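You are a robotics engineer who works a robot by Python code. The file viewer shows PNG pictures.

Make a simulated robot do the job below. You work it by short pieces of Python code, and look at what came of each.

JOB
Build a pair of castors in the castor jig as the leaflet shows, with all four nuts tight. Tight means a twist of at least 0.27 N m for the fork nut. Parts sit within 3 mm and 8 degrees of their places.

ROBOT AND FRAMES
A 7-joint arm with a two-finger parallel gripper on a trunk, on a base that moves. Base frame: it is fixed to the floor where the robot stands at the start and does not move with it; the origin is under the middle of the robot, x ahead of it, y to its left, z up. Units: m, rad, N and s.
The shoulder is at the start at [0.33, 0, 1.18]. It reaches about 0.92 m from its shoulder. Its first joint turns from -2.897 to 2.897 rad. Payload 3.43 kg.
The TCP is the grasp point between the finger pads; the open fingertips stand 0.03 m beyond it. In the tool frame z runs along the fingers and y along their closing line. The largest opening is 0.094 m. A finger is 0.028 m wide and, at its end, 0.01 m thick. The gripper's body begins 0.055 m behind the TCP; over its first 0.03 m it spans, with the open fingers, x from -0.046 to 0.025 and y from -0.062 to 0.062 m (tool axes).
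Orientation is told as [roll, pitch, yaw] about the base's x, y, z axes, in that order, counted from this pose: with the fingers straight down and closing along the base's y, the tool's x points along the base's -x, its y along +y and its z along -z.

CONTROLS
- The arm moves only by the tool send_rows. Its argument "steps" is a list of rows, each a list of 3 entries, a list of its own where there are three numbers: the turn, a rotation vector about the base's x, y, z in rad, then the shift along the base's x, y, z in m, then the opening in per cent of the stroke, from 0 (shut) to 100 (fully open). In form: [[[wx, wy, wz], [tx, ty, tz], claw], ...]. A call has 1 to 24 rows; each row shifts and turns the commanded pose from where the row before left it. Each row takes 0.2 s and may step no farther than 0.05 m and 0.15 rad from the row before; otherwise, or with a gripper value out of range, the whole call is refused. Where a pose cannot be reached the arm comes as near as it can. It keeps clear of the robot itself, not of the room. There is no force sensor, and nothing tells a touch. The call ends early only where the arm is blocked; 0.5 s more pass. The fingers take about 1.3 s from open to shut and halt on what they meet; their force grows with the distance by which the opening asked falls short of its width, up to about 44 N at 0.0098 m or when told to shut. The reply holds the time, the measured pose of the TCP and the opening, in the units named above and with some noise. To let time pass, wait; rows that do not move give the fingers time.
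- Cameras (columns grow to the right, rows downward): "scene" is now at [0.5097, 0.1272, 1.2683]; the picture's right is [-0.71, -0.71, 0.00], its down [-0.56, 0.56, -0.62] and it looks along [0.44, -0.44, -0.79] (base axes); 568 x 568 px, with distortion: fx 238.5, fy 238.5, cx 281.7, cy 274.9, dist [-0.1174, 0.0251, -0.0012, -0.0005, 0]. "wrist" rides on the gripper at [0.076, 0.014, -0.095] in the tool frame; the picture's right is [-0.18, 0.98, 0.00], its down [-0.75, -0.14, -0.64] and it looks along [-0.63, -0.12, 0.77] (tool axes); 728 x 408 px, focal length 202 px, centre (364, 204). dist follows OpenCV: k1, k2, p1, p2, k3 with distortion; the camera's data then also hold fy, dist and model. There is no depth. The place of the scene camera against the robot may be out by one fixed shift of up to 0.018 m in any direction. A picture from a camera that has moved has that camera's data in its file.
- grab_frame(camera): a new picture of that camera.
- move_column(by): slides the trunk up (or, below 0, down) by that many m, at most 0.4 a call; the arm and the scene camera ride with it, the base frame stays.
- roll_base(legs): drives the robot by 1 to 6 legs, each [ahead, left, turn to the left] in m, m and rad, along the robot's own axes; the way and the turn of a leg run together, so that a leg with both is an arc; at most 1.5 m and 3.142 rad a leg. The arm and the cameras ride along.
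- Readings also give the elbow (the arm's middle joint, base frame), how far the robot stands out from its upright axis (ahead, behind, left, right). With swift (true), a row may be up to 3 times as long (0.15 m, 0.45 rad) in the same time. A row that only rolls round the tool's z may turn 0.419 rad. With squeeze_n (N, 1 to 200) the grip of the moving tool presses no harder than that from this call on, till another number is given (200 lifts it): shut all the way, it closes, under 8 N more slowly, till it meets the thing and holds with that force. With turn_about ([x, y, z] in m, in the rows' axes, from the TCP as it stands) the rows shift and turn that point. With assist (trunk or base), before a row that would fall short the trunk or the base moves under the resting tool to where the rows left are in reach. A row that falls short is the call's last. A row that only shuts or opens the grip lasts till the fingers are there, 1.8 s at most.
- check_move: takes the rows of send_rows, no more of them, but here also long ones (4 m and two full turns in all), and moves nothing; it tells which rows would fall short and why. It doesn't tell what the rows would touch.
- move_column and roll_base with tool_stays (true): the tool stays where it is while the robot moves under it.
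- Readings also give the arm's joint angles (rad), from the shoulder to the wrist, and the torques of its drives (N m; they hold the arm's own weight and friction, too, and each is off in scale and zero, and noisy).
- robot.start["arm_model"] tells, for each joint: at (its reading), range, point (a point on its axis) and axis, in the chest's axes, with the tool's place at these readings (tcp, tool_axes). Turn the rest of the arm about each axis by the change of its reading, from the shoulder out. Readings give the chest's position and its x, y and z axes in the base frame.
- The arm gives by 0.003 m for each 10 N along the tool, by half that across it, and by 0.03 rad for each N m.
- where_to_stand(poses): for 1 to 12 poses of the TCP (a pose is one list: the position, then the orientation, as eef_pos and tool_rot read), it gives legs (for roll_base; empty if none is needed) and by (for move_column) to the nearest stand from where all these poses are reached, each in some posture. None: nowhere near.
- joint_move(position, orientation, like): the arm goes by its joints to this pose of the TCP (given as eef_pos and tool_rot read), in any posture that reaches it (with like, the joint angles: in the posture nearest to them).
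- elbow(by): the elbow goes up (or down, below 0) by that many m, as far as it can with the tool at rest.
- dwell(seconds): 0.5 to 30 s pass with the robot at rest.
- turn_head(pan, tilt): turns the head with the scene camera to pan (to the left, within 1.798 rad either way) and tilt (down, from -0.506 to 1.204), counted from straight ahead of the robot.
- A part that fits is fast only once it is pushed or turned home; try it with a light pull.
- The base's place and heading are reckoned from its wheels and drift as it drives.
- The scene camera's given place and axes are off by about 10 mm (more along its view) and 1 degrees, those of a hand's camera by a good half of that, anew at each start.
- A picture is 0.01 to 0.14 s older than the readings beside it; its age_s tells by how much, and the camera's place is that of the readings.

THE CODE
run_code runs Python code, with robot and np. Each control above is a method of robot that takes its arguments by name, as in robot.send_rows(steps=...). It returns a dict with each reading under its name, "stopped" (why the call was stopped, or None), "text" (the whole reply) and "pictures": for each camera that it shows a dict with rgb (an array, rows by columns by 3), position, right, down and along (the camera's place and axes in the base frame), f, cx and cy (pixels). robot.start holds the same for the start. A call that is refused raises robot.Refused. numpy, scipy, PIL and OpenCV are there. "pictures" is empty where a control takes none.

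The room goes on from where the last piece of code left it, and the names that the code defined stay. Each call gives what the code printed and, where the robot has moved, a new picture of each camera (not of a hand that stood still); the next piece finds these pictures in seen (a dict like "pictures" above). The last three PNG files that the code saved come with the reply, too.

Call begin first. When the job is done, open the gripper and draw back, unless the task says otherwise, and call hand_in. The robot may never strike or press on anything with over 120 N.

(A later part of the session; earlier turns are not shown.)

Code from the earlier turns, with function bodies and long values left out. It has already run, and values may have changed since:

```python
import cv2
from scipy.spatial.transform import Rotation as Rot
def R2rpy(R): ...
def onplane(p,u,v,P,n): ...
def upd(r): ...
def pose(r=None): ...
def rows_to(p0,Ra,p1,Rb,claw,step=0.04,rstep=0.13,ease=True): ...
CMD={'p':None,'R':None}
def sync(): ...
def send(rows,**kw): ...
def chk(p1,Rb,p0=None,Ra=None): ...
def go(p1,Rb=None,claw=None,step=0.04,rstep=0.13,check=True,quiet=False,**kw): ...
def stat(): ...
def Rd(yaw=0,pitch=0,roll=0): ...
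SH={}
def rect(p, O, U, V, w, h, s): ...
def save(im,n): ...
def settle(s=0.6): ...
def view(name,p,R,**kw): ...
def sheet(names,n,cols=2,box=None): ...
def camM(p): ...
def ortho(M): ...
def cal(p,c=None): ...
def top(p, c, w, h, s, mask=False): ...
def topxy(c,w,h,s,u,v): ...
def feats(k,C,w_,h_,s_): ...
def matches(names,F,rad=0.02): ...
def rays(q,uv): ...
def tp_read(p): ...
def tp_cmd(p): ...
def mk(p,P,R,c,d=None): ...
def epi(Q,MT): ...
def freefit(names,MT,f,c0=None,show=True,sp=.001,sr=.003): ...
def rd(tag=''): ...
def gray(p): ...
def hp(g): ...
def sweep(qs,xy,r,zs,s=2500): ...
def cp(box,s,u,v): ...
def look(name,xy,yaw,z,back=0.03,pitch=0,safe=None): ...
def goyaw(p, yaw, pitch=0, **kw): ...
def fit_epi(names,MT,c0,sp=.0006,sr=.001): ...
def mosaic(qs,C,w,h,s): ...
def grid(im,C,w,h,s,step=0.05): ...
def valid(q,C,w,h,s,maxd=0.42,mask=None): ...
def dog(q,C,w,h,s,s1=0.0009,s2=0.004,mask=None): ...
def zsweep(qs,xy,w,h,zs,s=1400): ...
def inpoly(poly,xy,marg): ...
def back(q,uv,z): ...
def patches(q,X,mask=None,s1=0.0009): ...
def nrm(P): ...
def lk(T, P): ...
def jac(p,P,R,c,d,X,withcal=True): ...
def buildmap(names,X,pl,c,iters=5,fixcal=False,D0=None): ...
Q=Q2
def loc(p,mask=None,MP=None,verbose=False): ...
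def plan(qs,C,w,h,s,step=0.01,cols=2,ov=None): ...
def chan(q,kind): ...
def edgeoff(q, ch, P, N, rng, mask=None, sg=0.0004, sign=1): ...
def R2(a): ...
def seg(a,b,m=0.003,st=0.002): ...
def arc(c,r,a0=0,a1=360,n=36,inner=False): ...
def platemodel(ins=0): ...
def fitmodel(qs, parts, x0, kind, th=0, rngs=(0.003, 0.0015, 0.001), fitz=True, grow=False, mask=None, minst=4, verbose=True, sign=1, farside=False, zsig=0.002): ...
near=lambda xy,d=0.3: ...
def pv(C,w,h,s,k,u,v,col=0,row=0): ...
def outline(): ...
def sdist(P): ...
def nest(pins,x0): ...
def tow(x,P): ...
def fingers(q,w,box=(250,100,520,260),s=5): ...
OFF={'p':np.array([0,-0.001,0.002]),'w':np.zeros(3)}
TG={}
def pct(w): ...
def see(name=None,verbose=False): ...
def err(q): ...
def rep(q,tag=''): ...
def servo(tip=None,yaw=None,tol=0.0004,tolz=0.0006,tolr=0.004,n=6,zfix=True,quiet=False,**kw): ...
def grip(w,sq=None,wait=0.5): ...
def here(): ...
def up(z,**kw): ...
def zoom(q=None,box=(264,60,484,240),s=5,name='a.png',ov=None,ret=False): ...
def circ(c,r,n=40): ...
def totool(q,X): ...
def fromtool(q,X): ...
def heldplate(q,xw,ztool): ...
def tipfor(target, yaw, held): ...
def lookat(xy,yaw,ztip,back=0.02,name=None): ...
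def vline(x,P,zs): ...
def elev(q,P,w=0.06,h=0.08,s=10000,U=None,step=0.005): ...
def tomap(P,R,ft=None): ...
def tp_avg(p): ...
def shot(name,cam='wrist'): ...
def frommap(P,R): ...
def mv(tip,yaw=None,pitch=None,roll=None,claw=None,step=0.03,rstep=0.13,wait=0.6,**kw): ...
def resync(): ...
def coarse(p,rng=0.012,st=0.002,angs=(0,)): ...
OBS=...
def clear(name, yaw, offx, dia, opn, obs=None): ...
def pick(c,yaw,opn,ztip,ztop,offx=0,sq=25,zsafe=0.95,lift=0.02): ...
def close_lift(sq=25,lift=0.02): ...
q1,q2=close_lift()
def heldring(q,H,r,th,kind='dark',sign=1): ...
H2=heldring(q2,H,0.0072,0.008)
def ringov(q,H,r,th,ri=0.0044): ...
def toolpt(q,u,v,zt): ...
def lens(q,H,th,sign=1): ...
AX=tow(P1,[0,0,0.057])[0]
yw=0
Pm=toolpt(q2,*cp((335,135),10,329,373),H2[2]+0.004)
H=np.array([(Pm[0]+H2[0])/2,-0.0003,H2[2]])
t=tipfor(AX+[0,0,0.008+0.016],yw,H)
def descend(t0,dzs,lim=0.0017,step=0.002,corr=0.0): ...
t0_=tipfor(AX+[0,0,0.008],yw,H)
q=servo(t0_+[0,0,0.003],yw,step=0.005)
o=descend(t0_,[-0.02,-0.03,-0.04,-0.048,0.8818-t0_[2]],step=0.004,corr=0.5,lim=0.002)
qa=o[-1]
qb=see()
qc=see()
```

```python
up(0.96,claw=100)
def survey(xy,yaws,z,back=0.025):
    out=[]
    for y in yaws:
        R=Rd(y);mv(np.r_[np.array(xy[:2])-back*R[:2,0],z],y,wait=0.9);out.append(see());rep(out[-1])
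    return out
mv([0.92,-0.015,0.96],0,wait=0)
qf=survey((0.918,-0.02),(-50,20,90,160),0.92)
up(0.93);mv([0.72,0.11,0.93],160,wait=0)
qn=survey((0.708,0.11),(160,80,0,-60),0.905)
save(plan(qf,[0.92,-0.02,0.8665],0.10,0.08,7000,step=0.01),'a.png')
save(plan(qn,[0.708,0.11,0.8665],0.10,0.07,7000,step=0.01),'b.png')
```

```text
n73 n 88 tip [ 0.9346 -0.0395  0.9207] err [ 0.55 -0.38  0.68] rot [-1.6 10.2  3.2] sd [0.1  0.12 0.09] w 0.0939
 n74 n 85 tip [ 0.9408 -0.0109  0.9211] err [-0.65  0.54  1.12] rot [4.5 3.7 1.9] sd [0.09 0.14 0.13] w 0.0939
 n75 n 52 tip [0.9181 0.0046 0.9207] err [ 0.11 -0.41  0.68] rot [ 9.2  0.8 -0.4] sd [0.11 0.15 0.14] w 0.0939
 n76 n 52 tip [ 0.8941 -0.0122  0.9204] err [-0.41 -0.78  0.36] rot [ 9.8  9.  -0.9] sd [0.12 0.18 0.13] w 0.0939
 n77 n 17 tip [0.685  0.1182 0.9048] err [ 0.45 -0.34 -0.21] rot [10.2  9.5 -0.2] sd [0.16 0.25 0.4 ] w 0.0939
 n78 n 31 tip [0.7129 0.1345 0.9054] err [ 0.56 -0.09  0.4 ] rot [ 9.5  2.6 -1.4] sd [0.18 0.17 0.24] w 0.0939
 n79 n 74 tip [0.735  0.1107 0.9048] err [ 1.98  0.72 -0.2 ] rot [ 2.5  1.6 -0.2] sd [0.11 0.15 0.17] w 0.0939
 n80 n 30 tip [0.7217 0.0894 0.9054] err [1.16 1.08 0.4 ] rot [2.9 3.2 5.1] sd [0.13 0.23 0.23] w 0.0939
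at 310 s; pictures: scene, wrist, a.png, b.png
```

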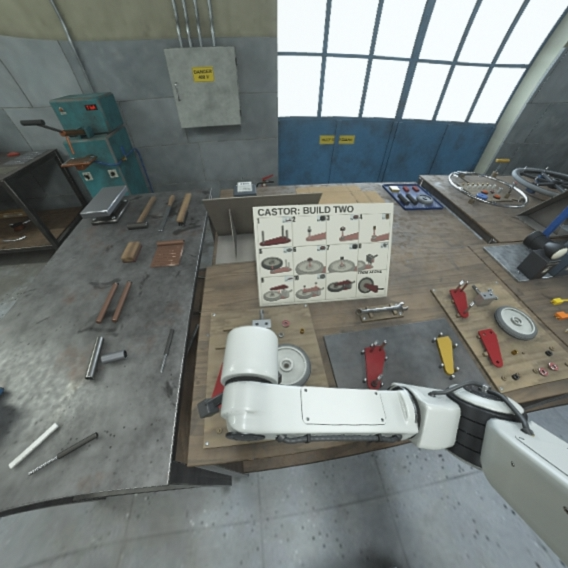

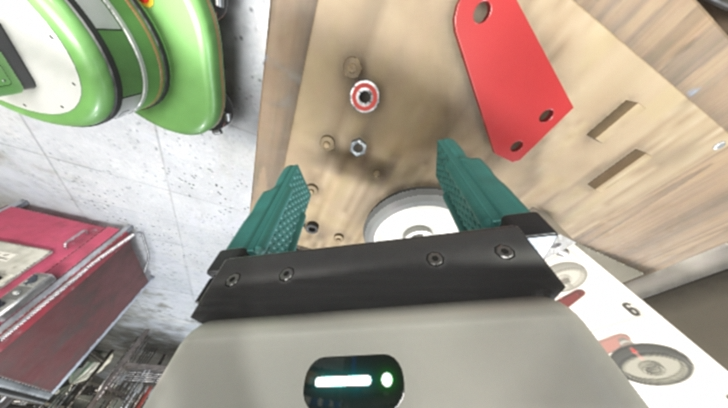

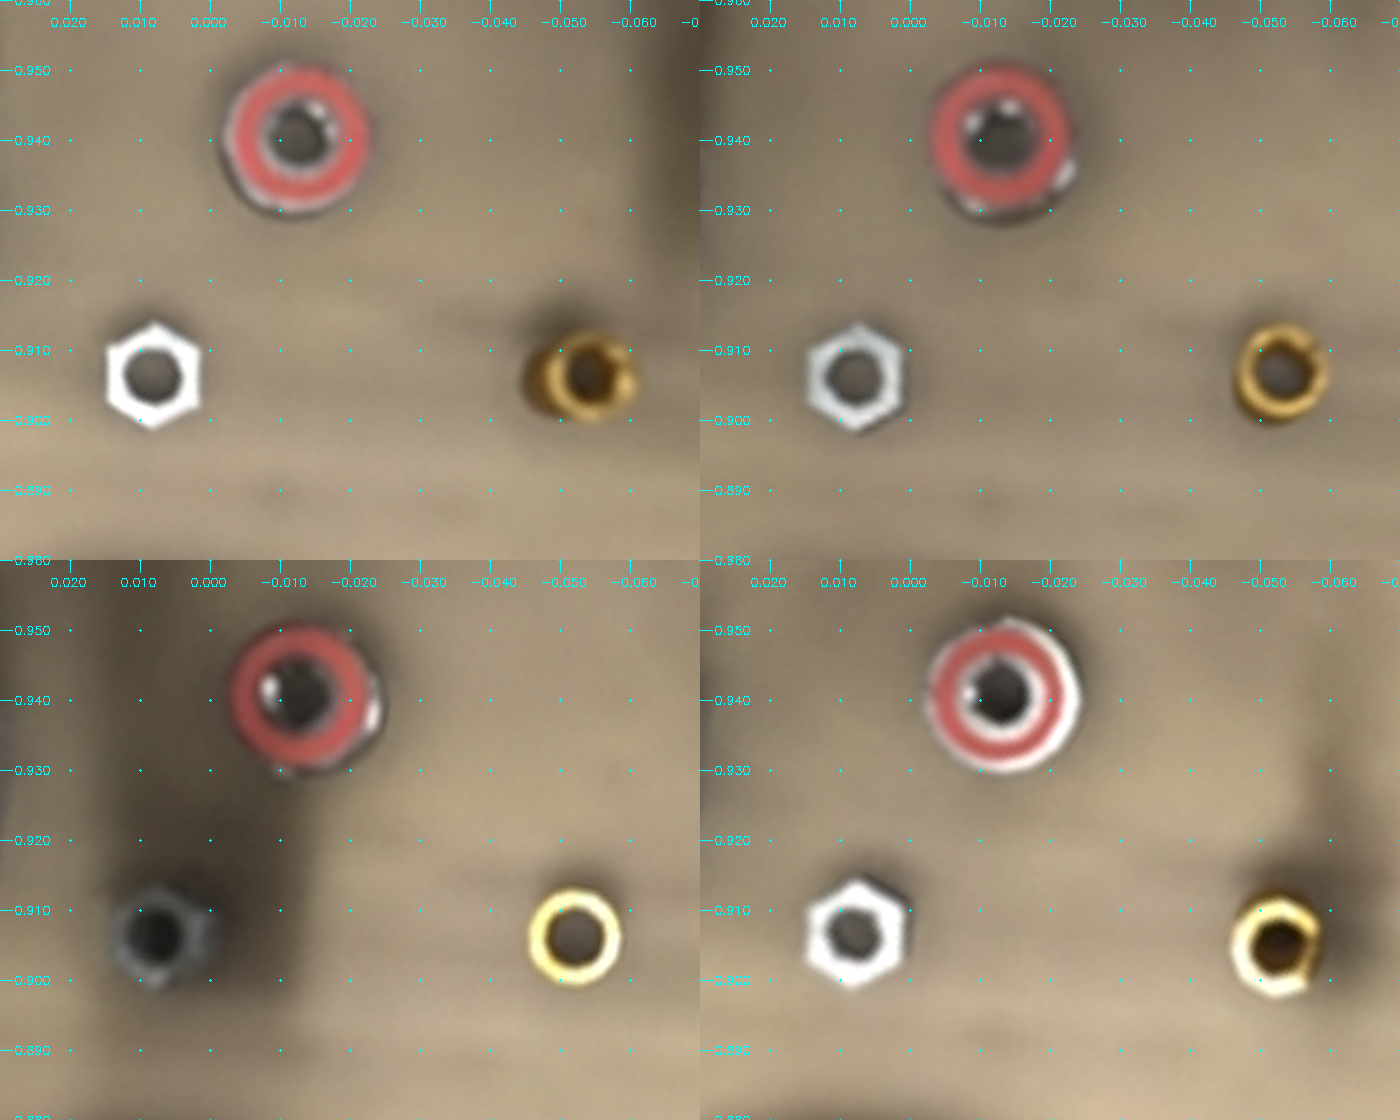

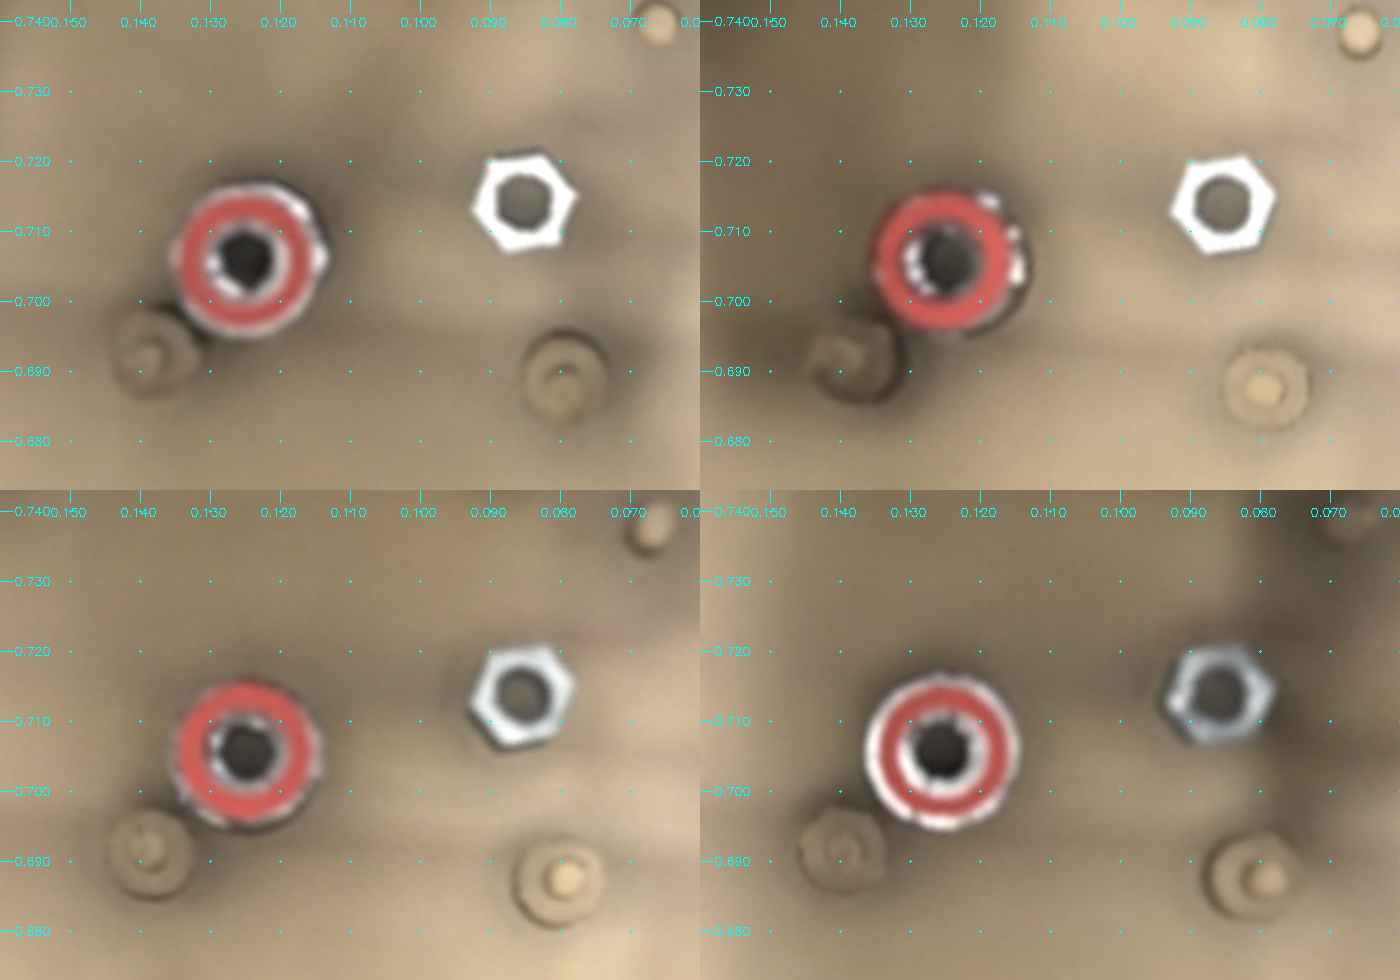

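```python
E=[Rot.from_matrix(SH[k['name']]['cR'].T@k['R']).as_rotvec() for k in qf+qn];print(np.round(np.array(E)*1e3,1))
CMD['R']=CMD['R']@Rot.from_rotvec(np.mean(E,0)).as_matrix();OFF['w']=np.zeros(3)
def servo(tip=None,yaw=None,tol=0.0004,tolz=0.0006,tolr=0.005,n=6,zfix=True,quiet=False,post=None,**kw):
    if tip is not None: mv(tip,yaw,**kw)
    for i in range(n):
        q=see()
        if post: post(q)
        e,w=err(q)
        if not zfix: e[2]=0
        if (np.hypot(*e[:2])<tol and abs(e[2])<tolz and abs(w).max()<tolr) or i==n-1: break
        assert np.linalg.norm(e)<0.008,('large error',e)
        g=0.85 if i==0 else 0.6
        OFF['p']=OFF['p']+g*e
        if abs(w).max()>tolr*0.7: CMD['R']=Rot.from_rotvec(0.6*w).as_matrix()@CMD['R']
        mv(TG['tip'],check=False)
    if not quiet: rep(q,'servo%d'%i)
    return q
def hexm(af=0.013):
    V=[af/np.sqrt(3)*np.array([np.cos(a),np.sin(a)]) for a in np.radians(np.arange(30,391,60))]
    return [seg(V[i],V[i+1],0.001,0.0007) for i in range(6)]  # angle 0: a flat faces +x
def fitbrg(qs,xy,z=0.8667,**kw): return fitmodel(qs,[arc((0,0),0.0095),arc((0,0),0.006,inner=True)],[*xy,z,0],'red',grow=True,rngs=(0.002,0.001),**kw)
def fitnut(qs,xy,a,z=0.8662,**kw): return fitmodel(qs,hexm()+[arc((0,0),0.004,inner=True)],[*xy,z,np.radians(a)],'blue',grow=True,rngs=(0.0015,0.001),minst=2,**kw)
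B2=fitbrg(qf,(0.9405,-0.0125));B1=fitbrg(qn,(0.7058,0.125))
N2=fitnut(qf,(0.9063,0.0078),30);N1=fitnut(qn,(0.714,0.0853),6)
SL=fitmodel(qf,[arc((0,0),0.006)],[0.9062,-0.052,0.872,0],'yel',th=0.012,grow=True,rngs=(0.002,0.001),minst=2)
ims=[elev(Q[k],[*SL[:2],0.868],0.04,0.03,12000) for k in ('n28','n29','n32')]
save(np.hstack(ims),'a.png')
OBS.update(brg1=(*B1[:2],0.011),brg2=(*B2[:2],0.011),nut1=(*N1[:2],0.0075),nut2=(*N2[:2],0.0075),sleeve=(*SL[:2],0.006),pegE=(0.692,0.1385,0.0067),blk1=(0.92,0.032,0.005),blk2=(0.94,0.033,0.005),blk3=(0.93,0.0325,0.005));OBS.pop('SA')
for y in (-60,-40,-20,0,20,40,60,90): print(y,clear('brg2',y,0,0.022,0.034),[clear('brg1',y,o,0.022,0.034) for o in (-0.004,0,0.004)],clear('sleeve',y,0,0.012,0.026))
```

```text
[[ 9.5 -0.9 -3.4]
 [ 0.7  0.4 -2.1]
 [ 2.8 -4.   0.2]
 [ 2.4 -6.6  0.7]
 [ 2.6 -7.3  0. ]
 [ 0.2 -4.4  1.2]
 [ 2.7 -1.9 -0. ]
 [ 0.8 -2.2 -5.3]]
fit [ 0.9406 -0.0128  0.8664] ang -0.00 grow -0.06 n 288 med 0.11 parts [0.0, 0.01]
fit [0.7057 0.1251 0.8664] ang -0.00 grow -0.16 n 288 med 0.10 parts [0.01, 0.01]
fit [0.9063 0.008  0.8657] ang 28.78 grow 0.06 n 336 med 0.10 parts [0.02, 0.02, -0.07, -0.0, 0.29, -0.05, -0.02]
fit [0.714  0.0853 0.8657] ang 9.33 grow 0.01 n 336 med 0.10 parts [0.06, 0.12, 0.02, 0.01, 0.1, 0.0, -0.09]
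fit [ 0.9062 -0.0522  0.874 ] ang 0.00 grow -0.57 n 120 med 0.19 parts [-0.01]
-60 (0.0137, 'nut2') [(-0.0008, 'pegE'), (0.0007, 'pegE'), (0.0036, 'pegE')] (0.0151, 'brg2')
-40 (0.0125, 'blk2') [(0.0029, 'pegE'), (0.0041, 'pegE'), (0.0064, 'nut1')] (0.0178, 'brg2')
-20 (0.0105, 'blk2') [(-0.0036, 'pegE'), (-0.0021, 'pegE'), (0.0003, 'nut1')] (0.0147, 'brg2')
0 (0.0128, 'blk3') [(-0.0067, 'pegE'), (-0.0067, 'pegE'), (-0.003, 'pegE')] (0.0148, 'brg2')
20 (0.0042, 'nut2') [(-0.0067, 'pegE'), (-0.0067, 'pegE'), (-0.0067, 'pegE')] (0.0208, 'brg2')
40 (0.003, 'nut2') [(-0.0067, 'pegE'), (-0.0067, 'pegE'), (-0.0067, 'pegE')] (0.0261, 'nut2')
60 (0.0051, 'nut2') [(-0.0067, 'pegE'), (-0.0067, 'pegE'), (-0.0067, 'pegE')] (0.0263, 'brg2')
90 (0.0022, 'nut2') [(-0.0033, 'pegE'), (-0.0067, 'pegE'), (-0.0067, 'pegE')] (0.0166, 'brg2')
at 310 s; pictures: a.png
```

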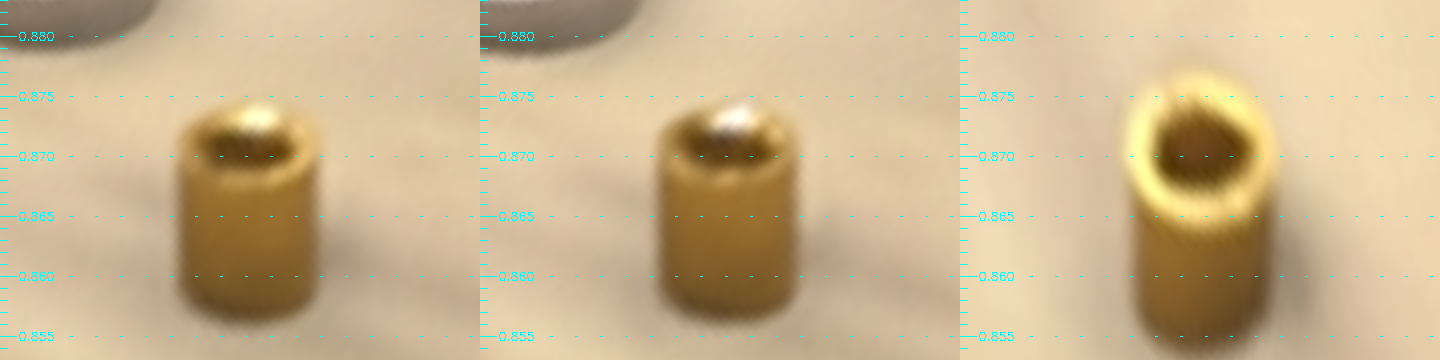

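```python
SL[2]=0.8705
up(0.93,wait=0)
q0=pick(B2,-20,0.034,0.8612,0.8665,zsafe=0.93)
q1,q2=close_lift()
H=totool(q1,B2[:3])[0];print(H)
def heldmask(q):
    qq=dict(q);m=np.full((408,728),255,np.uint8);m[238:]=0;teal=cv2.dilate((chan(q,'teal')>10).astype(np.uint8),np.ones((3,3)));m[teal>0]=0;qq['mask']=m;return qq
def heldbrg(q,H):
    x=fitmodel([heldmask(q)],[arc((0,0),0.0094,n=60),arc((0,0),0.0061,inner=True)],np.r_[fromtool(q,H)[0],0],'red',fitz=False,rngs=(0.0015,0.001),minst=2);return totool(q,x[:3])[0]
H=heldbrg(q2,H);print(H)
save(np.hstack([zoom(k,(335,135,405,205),9,ov=ringov(k,H,0.011,0.007),ret=True) for k in (q0,q1,q2)]),'a.png')
```

```text
servo1 n82 n 48 tip [ 0.941  -0.0126  0.8866] err [0.38 0.21 0.06] rot [ 0.8  0.8 -0.1] sd [0.09 0.15 0.12] w 0.0342
servo1 n84 n 43 tip [ 0.9406 -0.013   0.8705] err [-0.05 -0.17  0.03] rot [ 0.5  0.5 -0.1] sd [0.09 0.16 0.12] w 0.0342
servo0 n85 n 39 tip [ 0.941  -0.013   0.8608] err [ 0.43 -0.2  -0.39] rot [ 0.7  1.3 -0.3] sd [0.09 0.17 0.12] w 0.0342
grip 0.0209
shut n86 n 37 tip [ 0.9405 -0.0133  0.861 ] err [-0.09 -0.47 -0.17] rot [ 0.6  1.5 -0.5] sd [0.09 0.17 0.12] w 0.0209
lifted n87 n 45 tip [ 0.9418 -0.0134  0.881 ] err [ 1.15 -0.57 -0.25] rot [ 0.4  1.6 -0.1] sd [0.09 0.16 0.13] w 0.0209
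[0.0001 0.0005 0.0246]
fit [ 0.9414 -0.0136  0.8863] ang -0.00 grow -0.00 n 77 med 0.19 parts [0.0, -0.21]
[ 0.0003 -0.0003  0.0246]
at 324 s; pictures: scene, wrist, a.png
```

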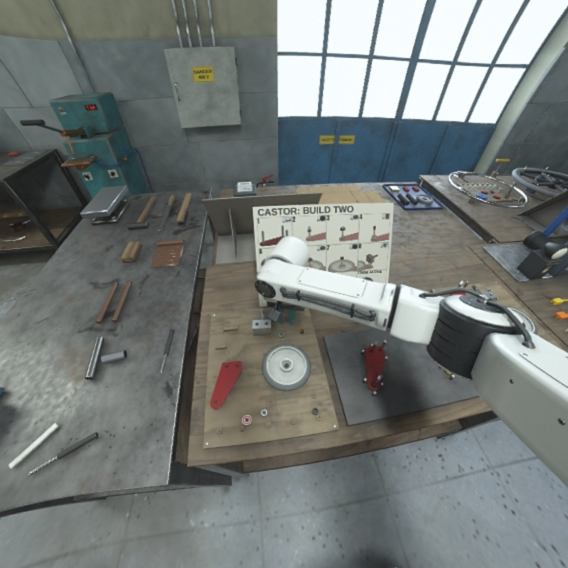

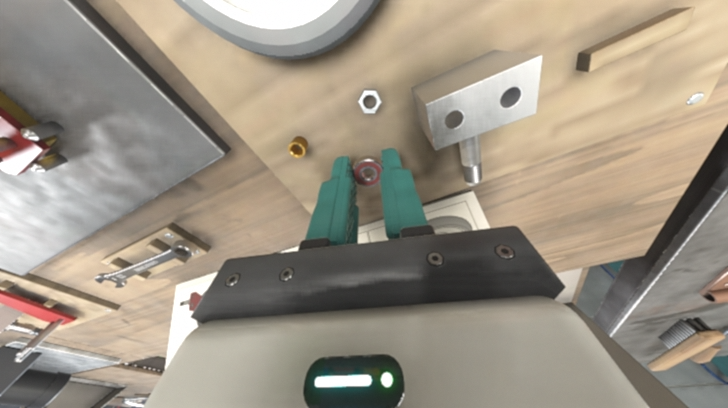

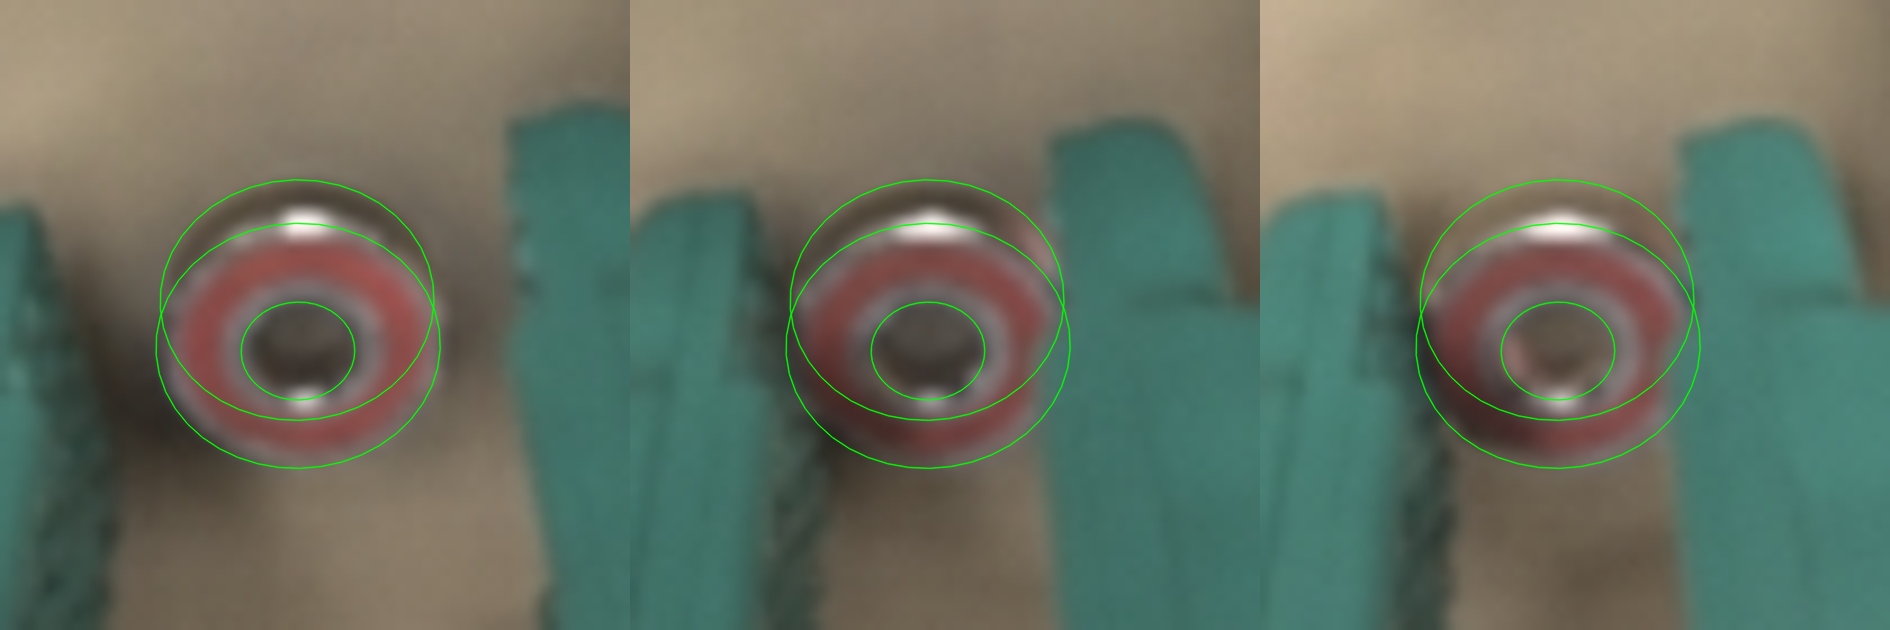

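```python
def hover(AX,H,th,yw,zsafe=0.96,r=0.011,h=0.016):
    up(max(zsafe,here()[2]),wait=0)
    t0=tipfor(AX+[0,0,th],yw,H);mv(np.r_[t0[:2],here()[2]],yw,wait=0)
    qa=servo(t0+[0,0,h],yw,n=4,tol=0.0005)
    qb=servo(t0+[0,0,0.003],yw,step=0.005)
    save(np.hstack([zoom(k,(330,110,410,200),9,ov=ringov(k,H,r,th)+[circ(AX,0.003),circ(AX-[0,0,0.001],0.004),circ(AX-[0,0,0.013],0.004)],ret=True) for k in (qa,qb)]),'a.png')
    return t0
t0_=hover(AX,H,0.007,0,h=0.02)
```

```text
servo3 n91 n 39 tip [ 0.7181 -0.1845  0.9552] err [-0.3  -1.09  0.04] rot [ 6.1 -3.1 -3.3] sd [0.19 0.31 0.34] w 0.0209
servo4 n96 n 36 tip [ 0.7184 -0.1839  0.938 ] err [-0.02 -0.4  -0.1 ] rot [-2.5 -1.3 -2.9] sd [0.18 0.31 0.32] w 0.0209
at 337 s; pictures: scene, wrist, a.png
```

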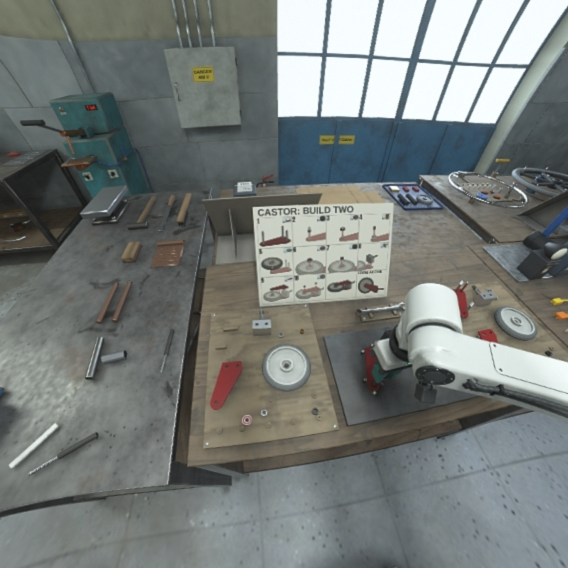

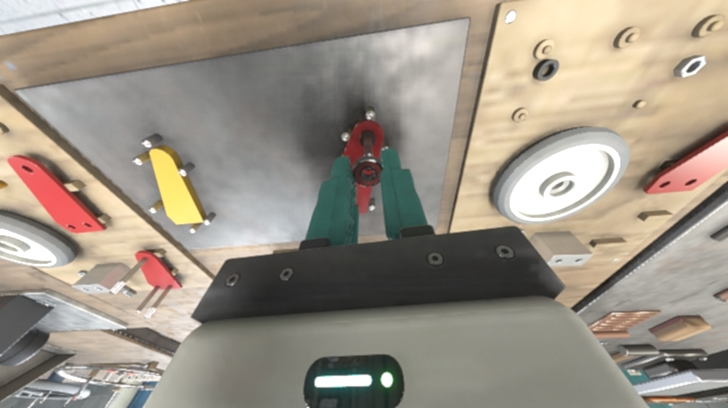

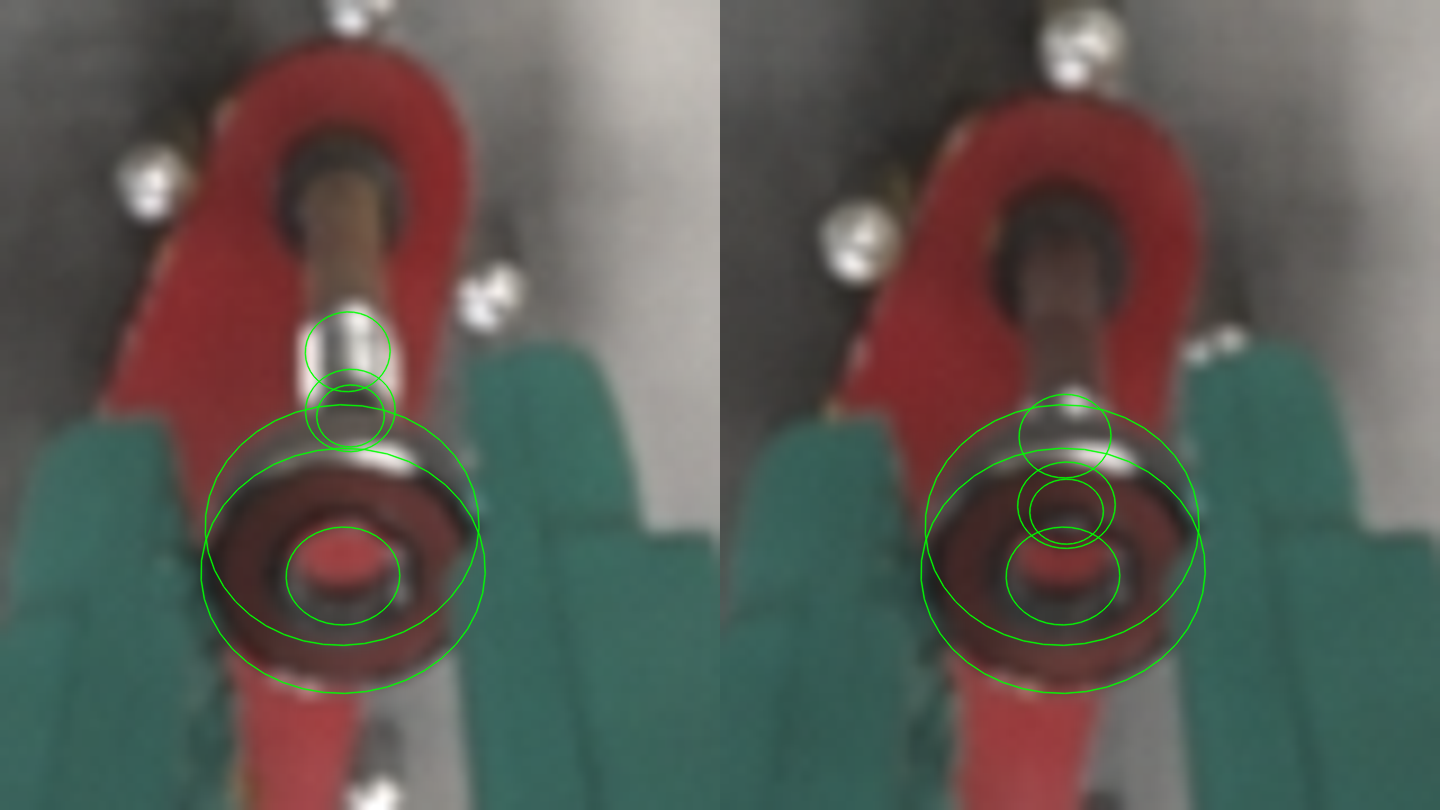

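```python
def put(t0,zend,H,th,first=(0,-0.003,-0.006,-0.010),lim=0.002):
    # zend: where the part's underside ends
    dzend=zend-AX[2];dz=list(first)
    o=descend(t0,dz,lim=lim)
    if len(o)<len(dz) or err(o[-1])[0][2]>lim: return o,False
    dz=list(np.linspace(dz[-1],dzend+0.002,int(np.ceil((dz[-1]-dzend)/0.009))+1)[1:])+[dzend]
    o2=descend(t0,dz,step=0.004,corr=0.5,lim=lim)
    return o+o2,len(o2)==len(dz)
o,ok=put(t0_,0.8845+0.0005,H,0.007);print(ok)
save(np.hstack([zoom(k,(335,125,405,205),7,ret=True) for k in (o[1],o[3],o[-1])]),'a.png')
```

```text
dz 0.0 n97 n 34 tip [ 0.7187 -0.1834  0.9349] err [ 0.36  0.04 -0.21] rot [-2.7 -1.2 -3. ] sd [0.18 0.32 0.33] w 0.0209
dz -3.0 n98 n 34 tip [ 0.7189 -0.1837  0.9317] err [ 0.51 -0.25 -0.42] rot [-2.2 -1.4 -3.1] sd [0.18 0.32 0.33] w 0.0209
dz -6.0 n99 n 33 tip [ 0.7182 -0.1836  0.9282] err [-0.16 -0.12 -0.92] rot [-1.8 -1.2 -3.6] sd [0.18 0.33 0.33] w 0.0209
dz -10.0 n100 n 29 tip [ 0.718  -0.1837  0.925 ] err [-0.38 -0.28 -0.14] rot [-2.9 -1.4 -3.1] sd [0.19 0.33 0.33] w 0.0209
dz -17.3 n101 n 26 tip [ 0.7182 -0.1835  0.9179] err [-0.21 -0.09  0.06] rot [-2.  -1.  -3.8] sd [0.19 0.34 0.33] w 0.0209
dz -24.6 n102 n 22 tip [ 0.7186 -0.1841  0.9109] err [ 0.18 -0.6   0.35] rot [-2.7 -0.6 -3.5] sd [0.19 0.35 0.33] w 0.0209
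dz -31.9 n103 n 18 tip [ 0.7181 -0.1835  0.9033] err [-0.26 -0.07  0.05] rot [-2.1 -1.5 -2.8] sd [0.2  0.37 0.35] w 0.0209
dz -39.2 n104 n 13 tip [ 0.7185 -0.183   0.8951] err [ 0.12  0.43 -0.84] rot [-2.4 -1.  -2.9] sd [0.23 0.38 0.41] w 0.0209
dz -46.5 n105 n 12 tip [ 0.7187 -0.1835  0.8886] err [ 0.37 -0.07 -0.05] rot [-3.1 -2.1 -3. ] sd [0.23 0.39 0.41] w 0.0209
dz -48.5 n106 n 10 tip [ 0.7179 -0.1831  0.8858] err [-0.43  0.41 -0.85] rot [-2.5 -0.5 -3.7] sd [0.24 0.4  0.42] w 0.0209
True
at 350 s; pictures: scene, wrist, a.png
```

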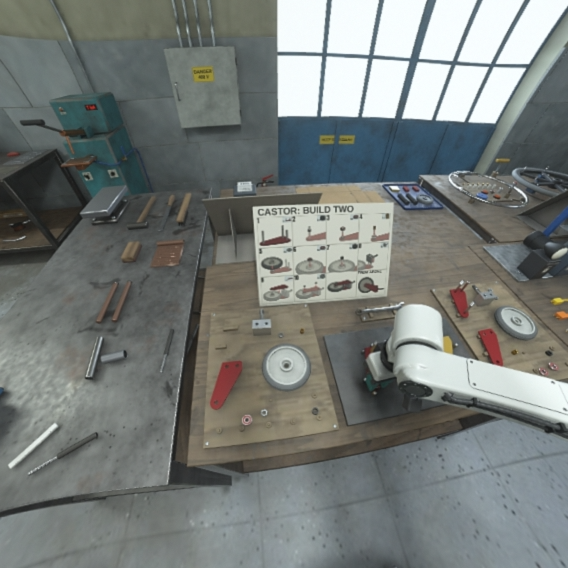

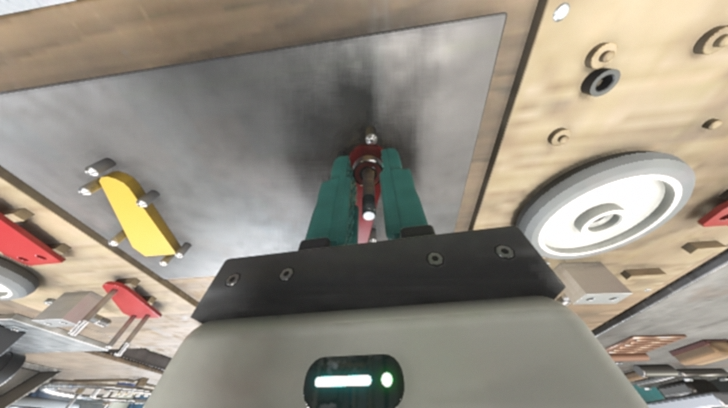

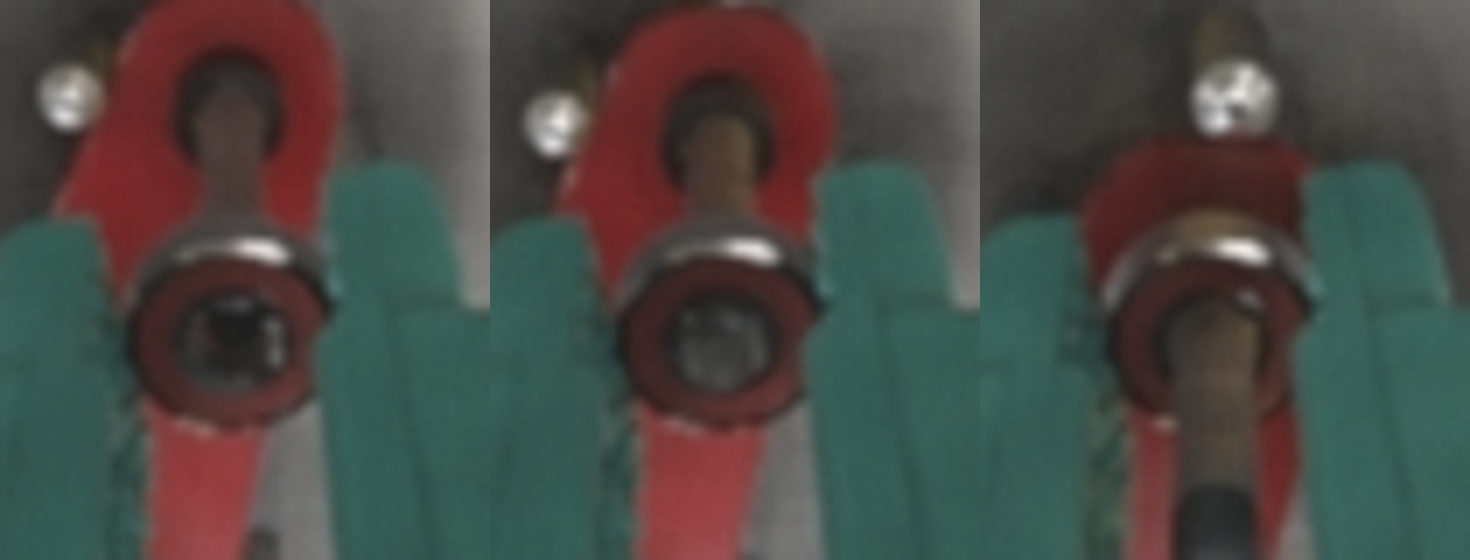

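```python
grip(0.034);qb=see();up(0.955,step=0.015);qc=see()
save(np.hstack([zoom(k,(330,105,410,215),7,ret=True) for k in (qb,qc)]),'b.png')
up(0.96,wait=0)
q0=pick(SL,0,0.026,0.8615,0.8705)
q1,q2=close_lift()
H=totool(q1,SL[:3])[0];print(H)
H[1]=-0.0003
save(np.hstack([zoom(k,(335,135,405,205),9,ov=ringov(k,H,0.006,0.0108),ret=True) for k in (q0,q1,q2)]),'a.png')
```

```text
grip 0.0338
servo2 n111 n 57 tip [ 0.9066 -0.0523  0.8905] err [ 0.34 -0.1   0.03] rot [4.8 1.5 6.5] sd [0.09 0.12 0.13] w 0.0257
servo2 n114 n 46 tip [ 0.9063 -0.0525  0.8741] err [ 0.07 -0.29 -0.44] rot [-0.9 -0.7 -1.9] sd [0.09 0.12 0.13] w 0.0257
servo2 n117 n 36 tip [ 0.906  -0.0523  0.8614] err [-0.23 -0.04 -0.11] rot [-1.   0.1 -1.9] sd [0.1  0.13 0.14] w 0.0257
grip 0.0104
shut n118 n 35 tip [ 0.9059 -0.052   0.8615] err [-0.35  0.19  0.02] rot [-0.5  0.2 -1.6] sd [0.1  0.13 0.14] w 0.0104
lifted n119 n 51 tip [ 0.9064 -0.0521  0.8816] err [0.17 0.13 0.14] rot [-0.3  0.8 -1.8] sd [0.09 0.12 0.12] w 0.0104
[-0.0004 -0.0002  0.021 ]
at 372 s; pictures: scene, wrist, b.png, a.png
```

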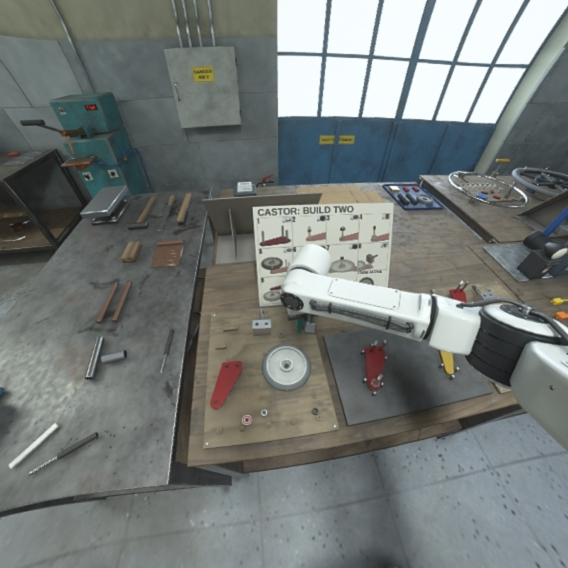

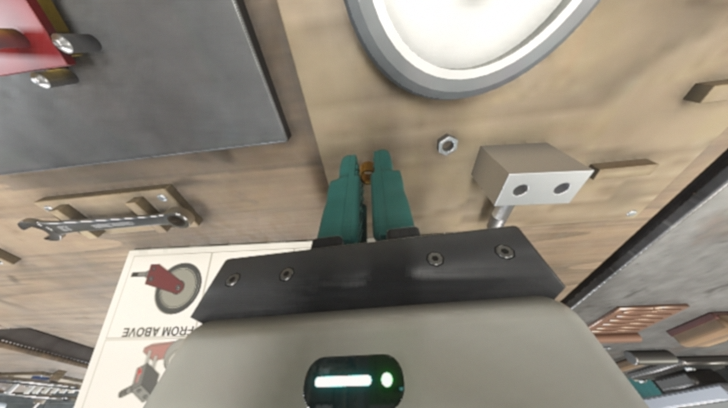

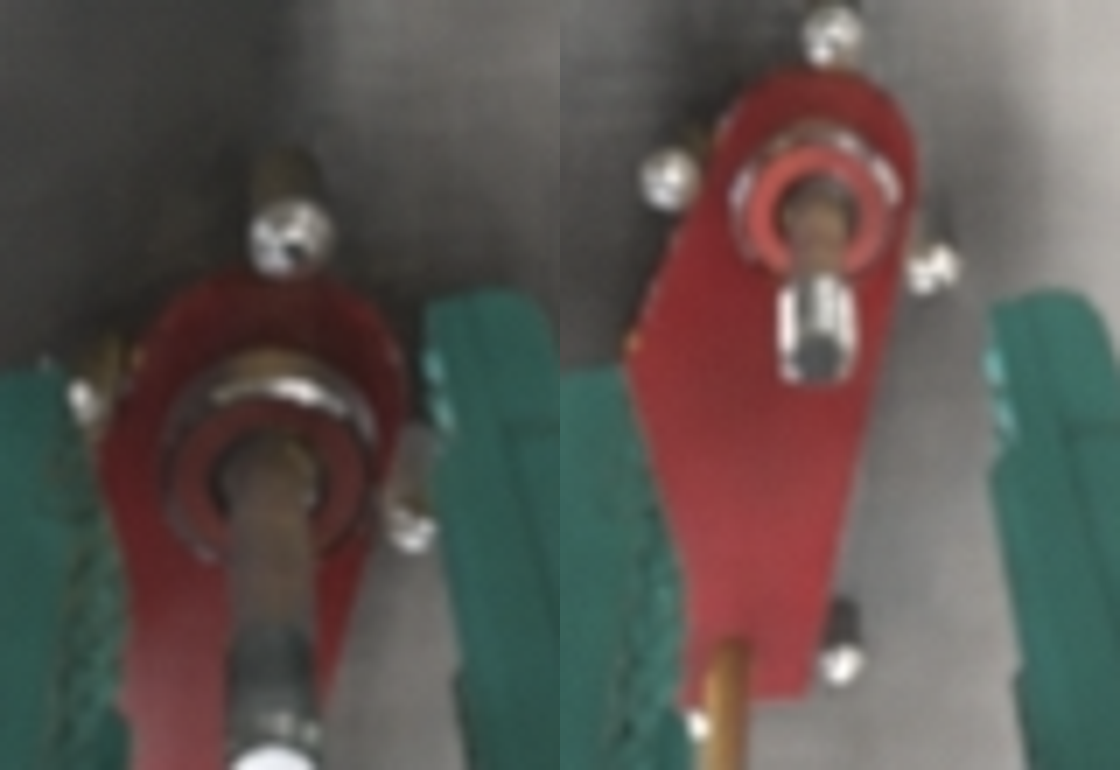

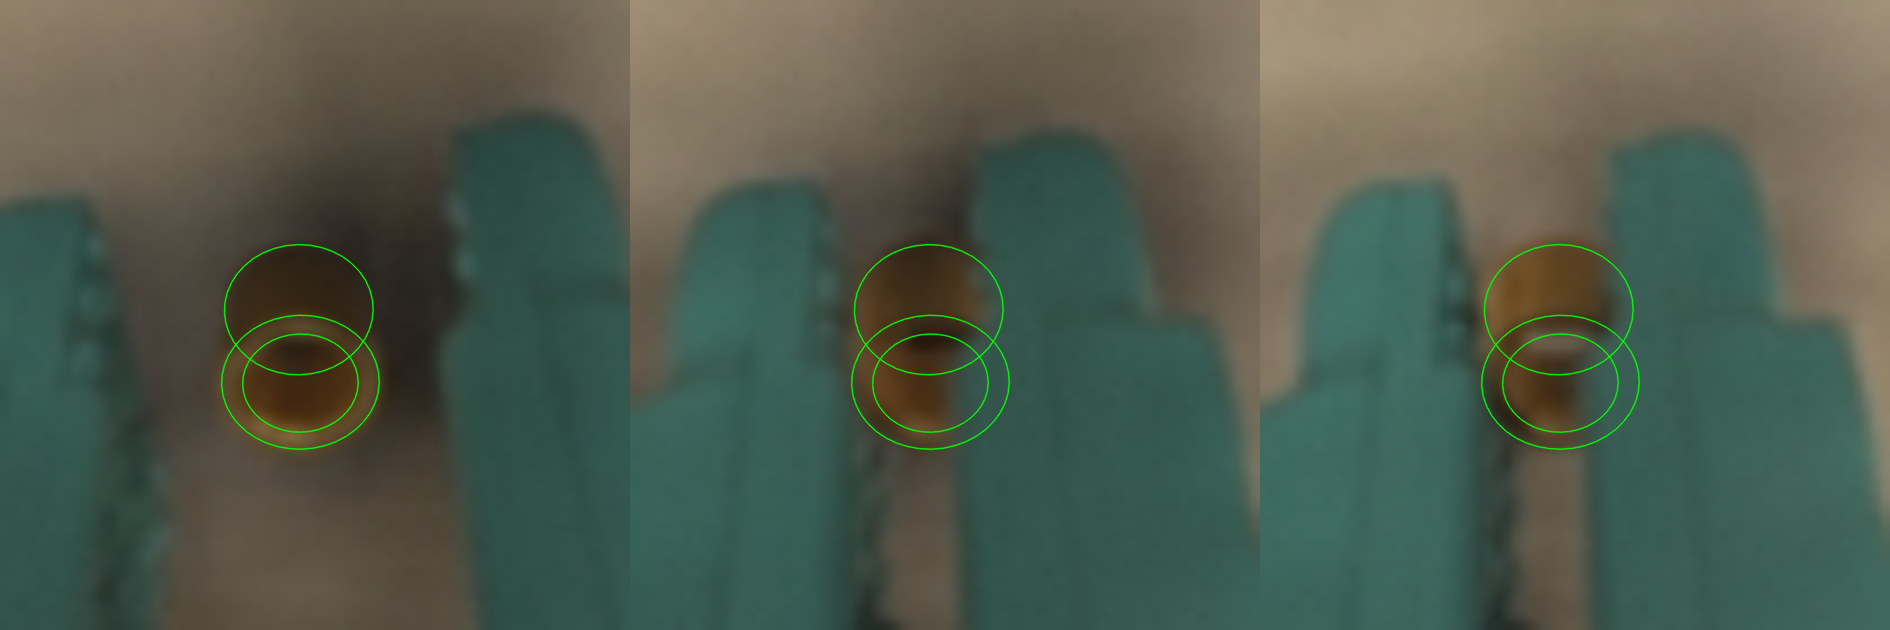

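```python
H[0]=-0.0001
t0_=hover(AX,H,0.0108,0,r=0.006,h=0.016)
```

```text
servo3 n123 n 40 tip [ 0.7183 -0.1837  0.952 ] err [ 0.34 -0.23  0.64] rot [-1.4  0.3 -1.4] sd [0.18 0.3  0.33] w 0.0104
servo3 n127 n 37 tip [ 0.7182 -0.1833  0.9377] err [ 0.17  0.22 -0.6 ] rot [-0.7 -0.  -0.8] sd [0.18 0.29 0.31] w 0.0104
at 385 s; pictures: scene, wrist, a.png
```

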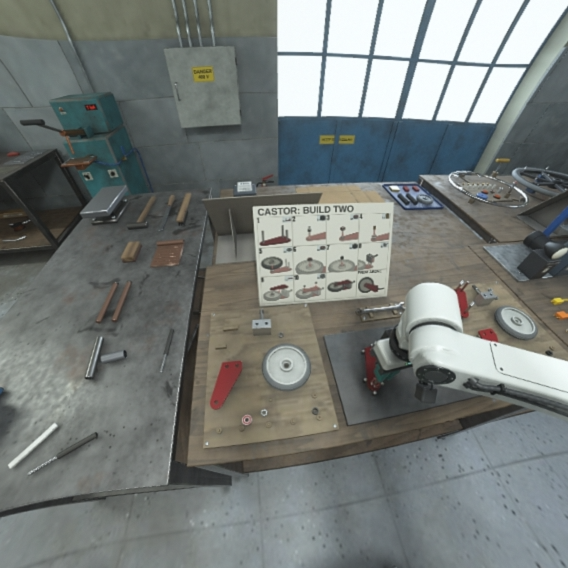

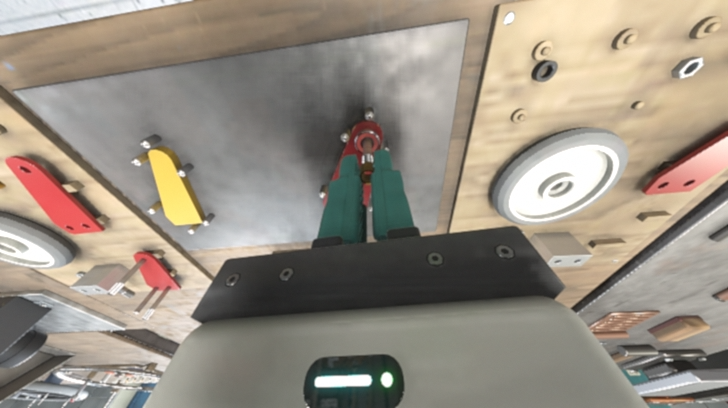

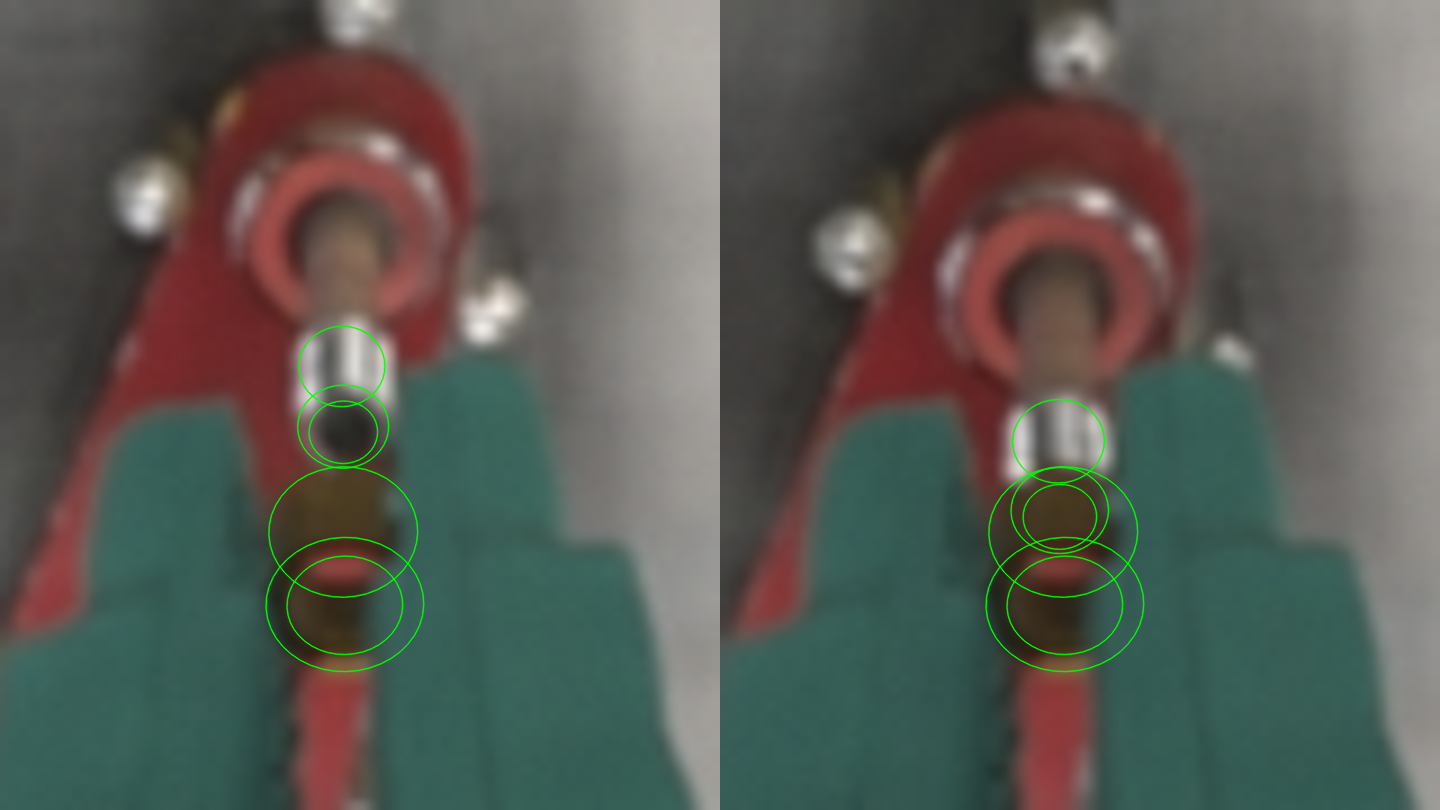

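```python
o,ok=put(t0_,0.8915+0.0008,H,0.0108);print(ok)
save(np.hstack([zoom(k,(335,125,405,215),7,ret=True) for k in (o[1],o[min(3,len(o)-1)],o[-1])]),'a.png')
```

```text
dz 0.0 n128 n 36 tip [ 0.7185 -0.1833  0.9357] err [0.48 0.19 0.36] rot [-1.3  1.6 -1.7] sd [0.18 0.29 0.32] w 0.0104
dz -3.0 n129 n 34 tip [ 0.7187 -0.1832  0.9324] err [0.72 0.26 0.08] rot [-1.   0.6 -1.6] sd [0.18 0.32 0.33] w 0.0104
dz -6.0 n130 n 32 tip [ 0.7191 -0.1831  0.9293] err [1.13 0.37 0.02] rot [-0.9  0.6 -1.2] sd [0.19 0.33 0.33] w 0.0104
dz -10.0 n131 n 29 tip [ 0.7195 -0.1833  0.9251] err [ 1.56  0.22 -0.24] rot [-0.5  1.3 -0.9] sd [0.19 0.33 0.33] w 0.0104
dz -17.3 n132 n 28 tip [ 0.7188 -0.1833  0.9185] err [0.77 0.2  0.48] rot [-0.4  0.1 -1.1] sd [0.19 0.34 0.33] w 0.0104
dz -24.6 n133 n 23 tip [ 0.719  -0.1832  0.9108] err [1.01 0.28 0.12] rot [-0.5  0.5 -1.5] sd [0.19 0.35 0.33] w 0.0104
dz -31.9 n134 n 18 tip [ 0.7182 -0.1837  0.9037] err [ 0.21 -0.2   0.33] rot [-0.5  0.6 -1.7] sd [0.2  0.36 0.35] w 0.0104
dz -39.2 n135 n 15 tip [ 0.7174 -0.1839  0.8969] err [-0.6  -0.36  0.76] rot [-0.4  1.5 -1.3] sd [0.22 0.38 0.38] w 0.0104
dz -41.2 n136 n 14 tip [ 0.718  -0.1831  0.895 ] err [-0.03  0.36  0.85] rot [-1.2  0.4 -1.5] sd [0.22 0.38 0.39] w 0.0104
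True
at 397 s; pictures: scene, wrist, a.png
```

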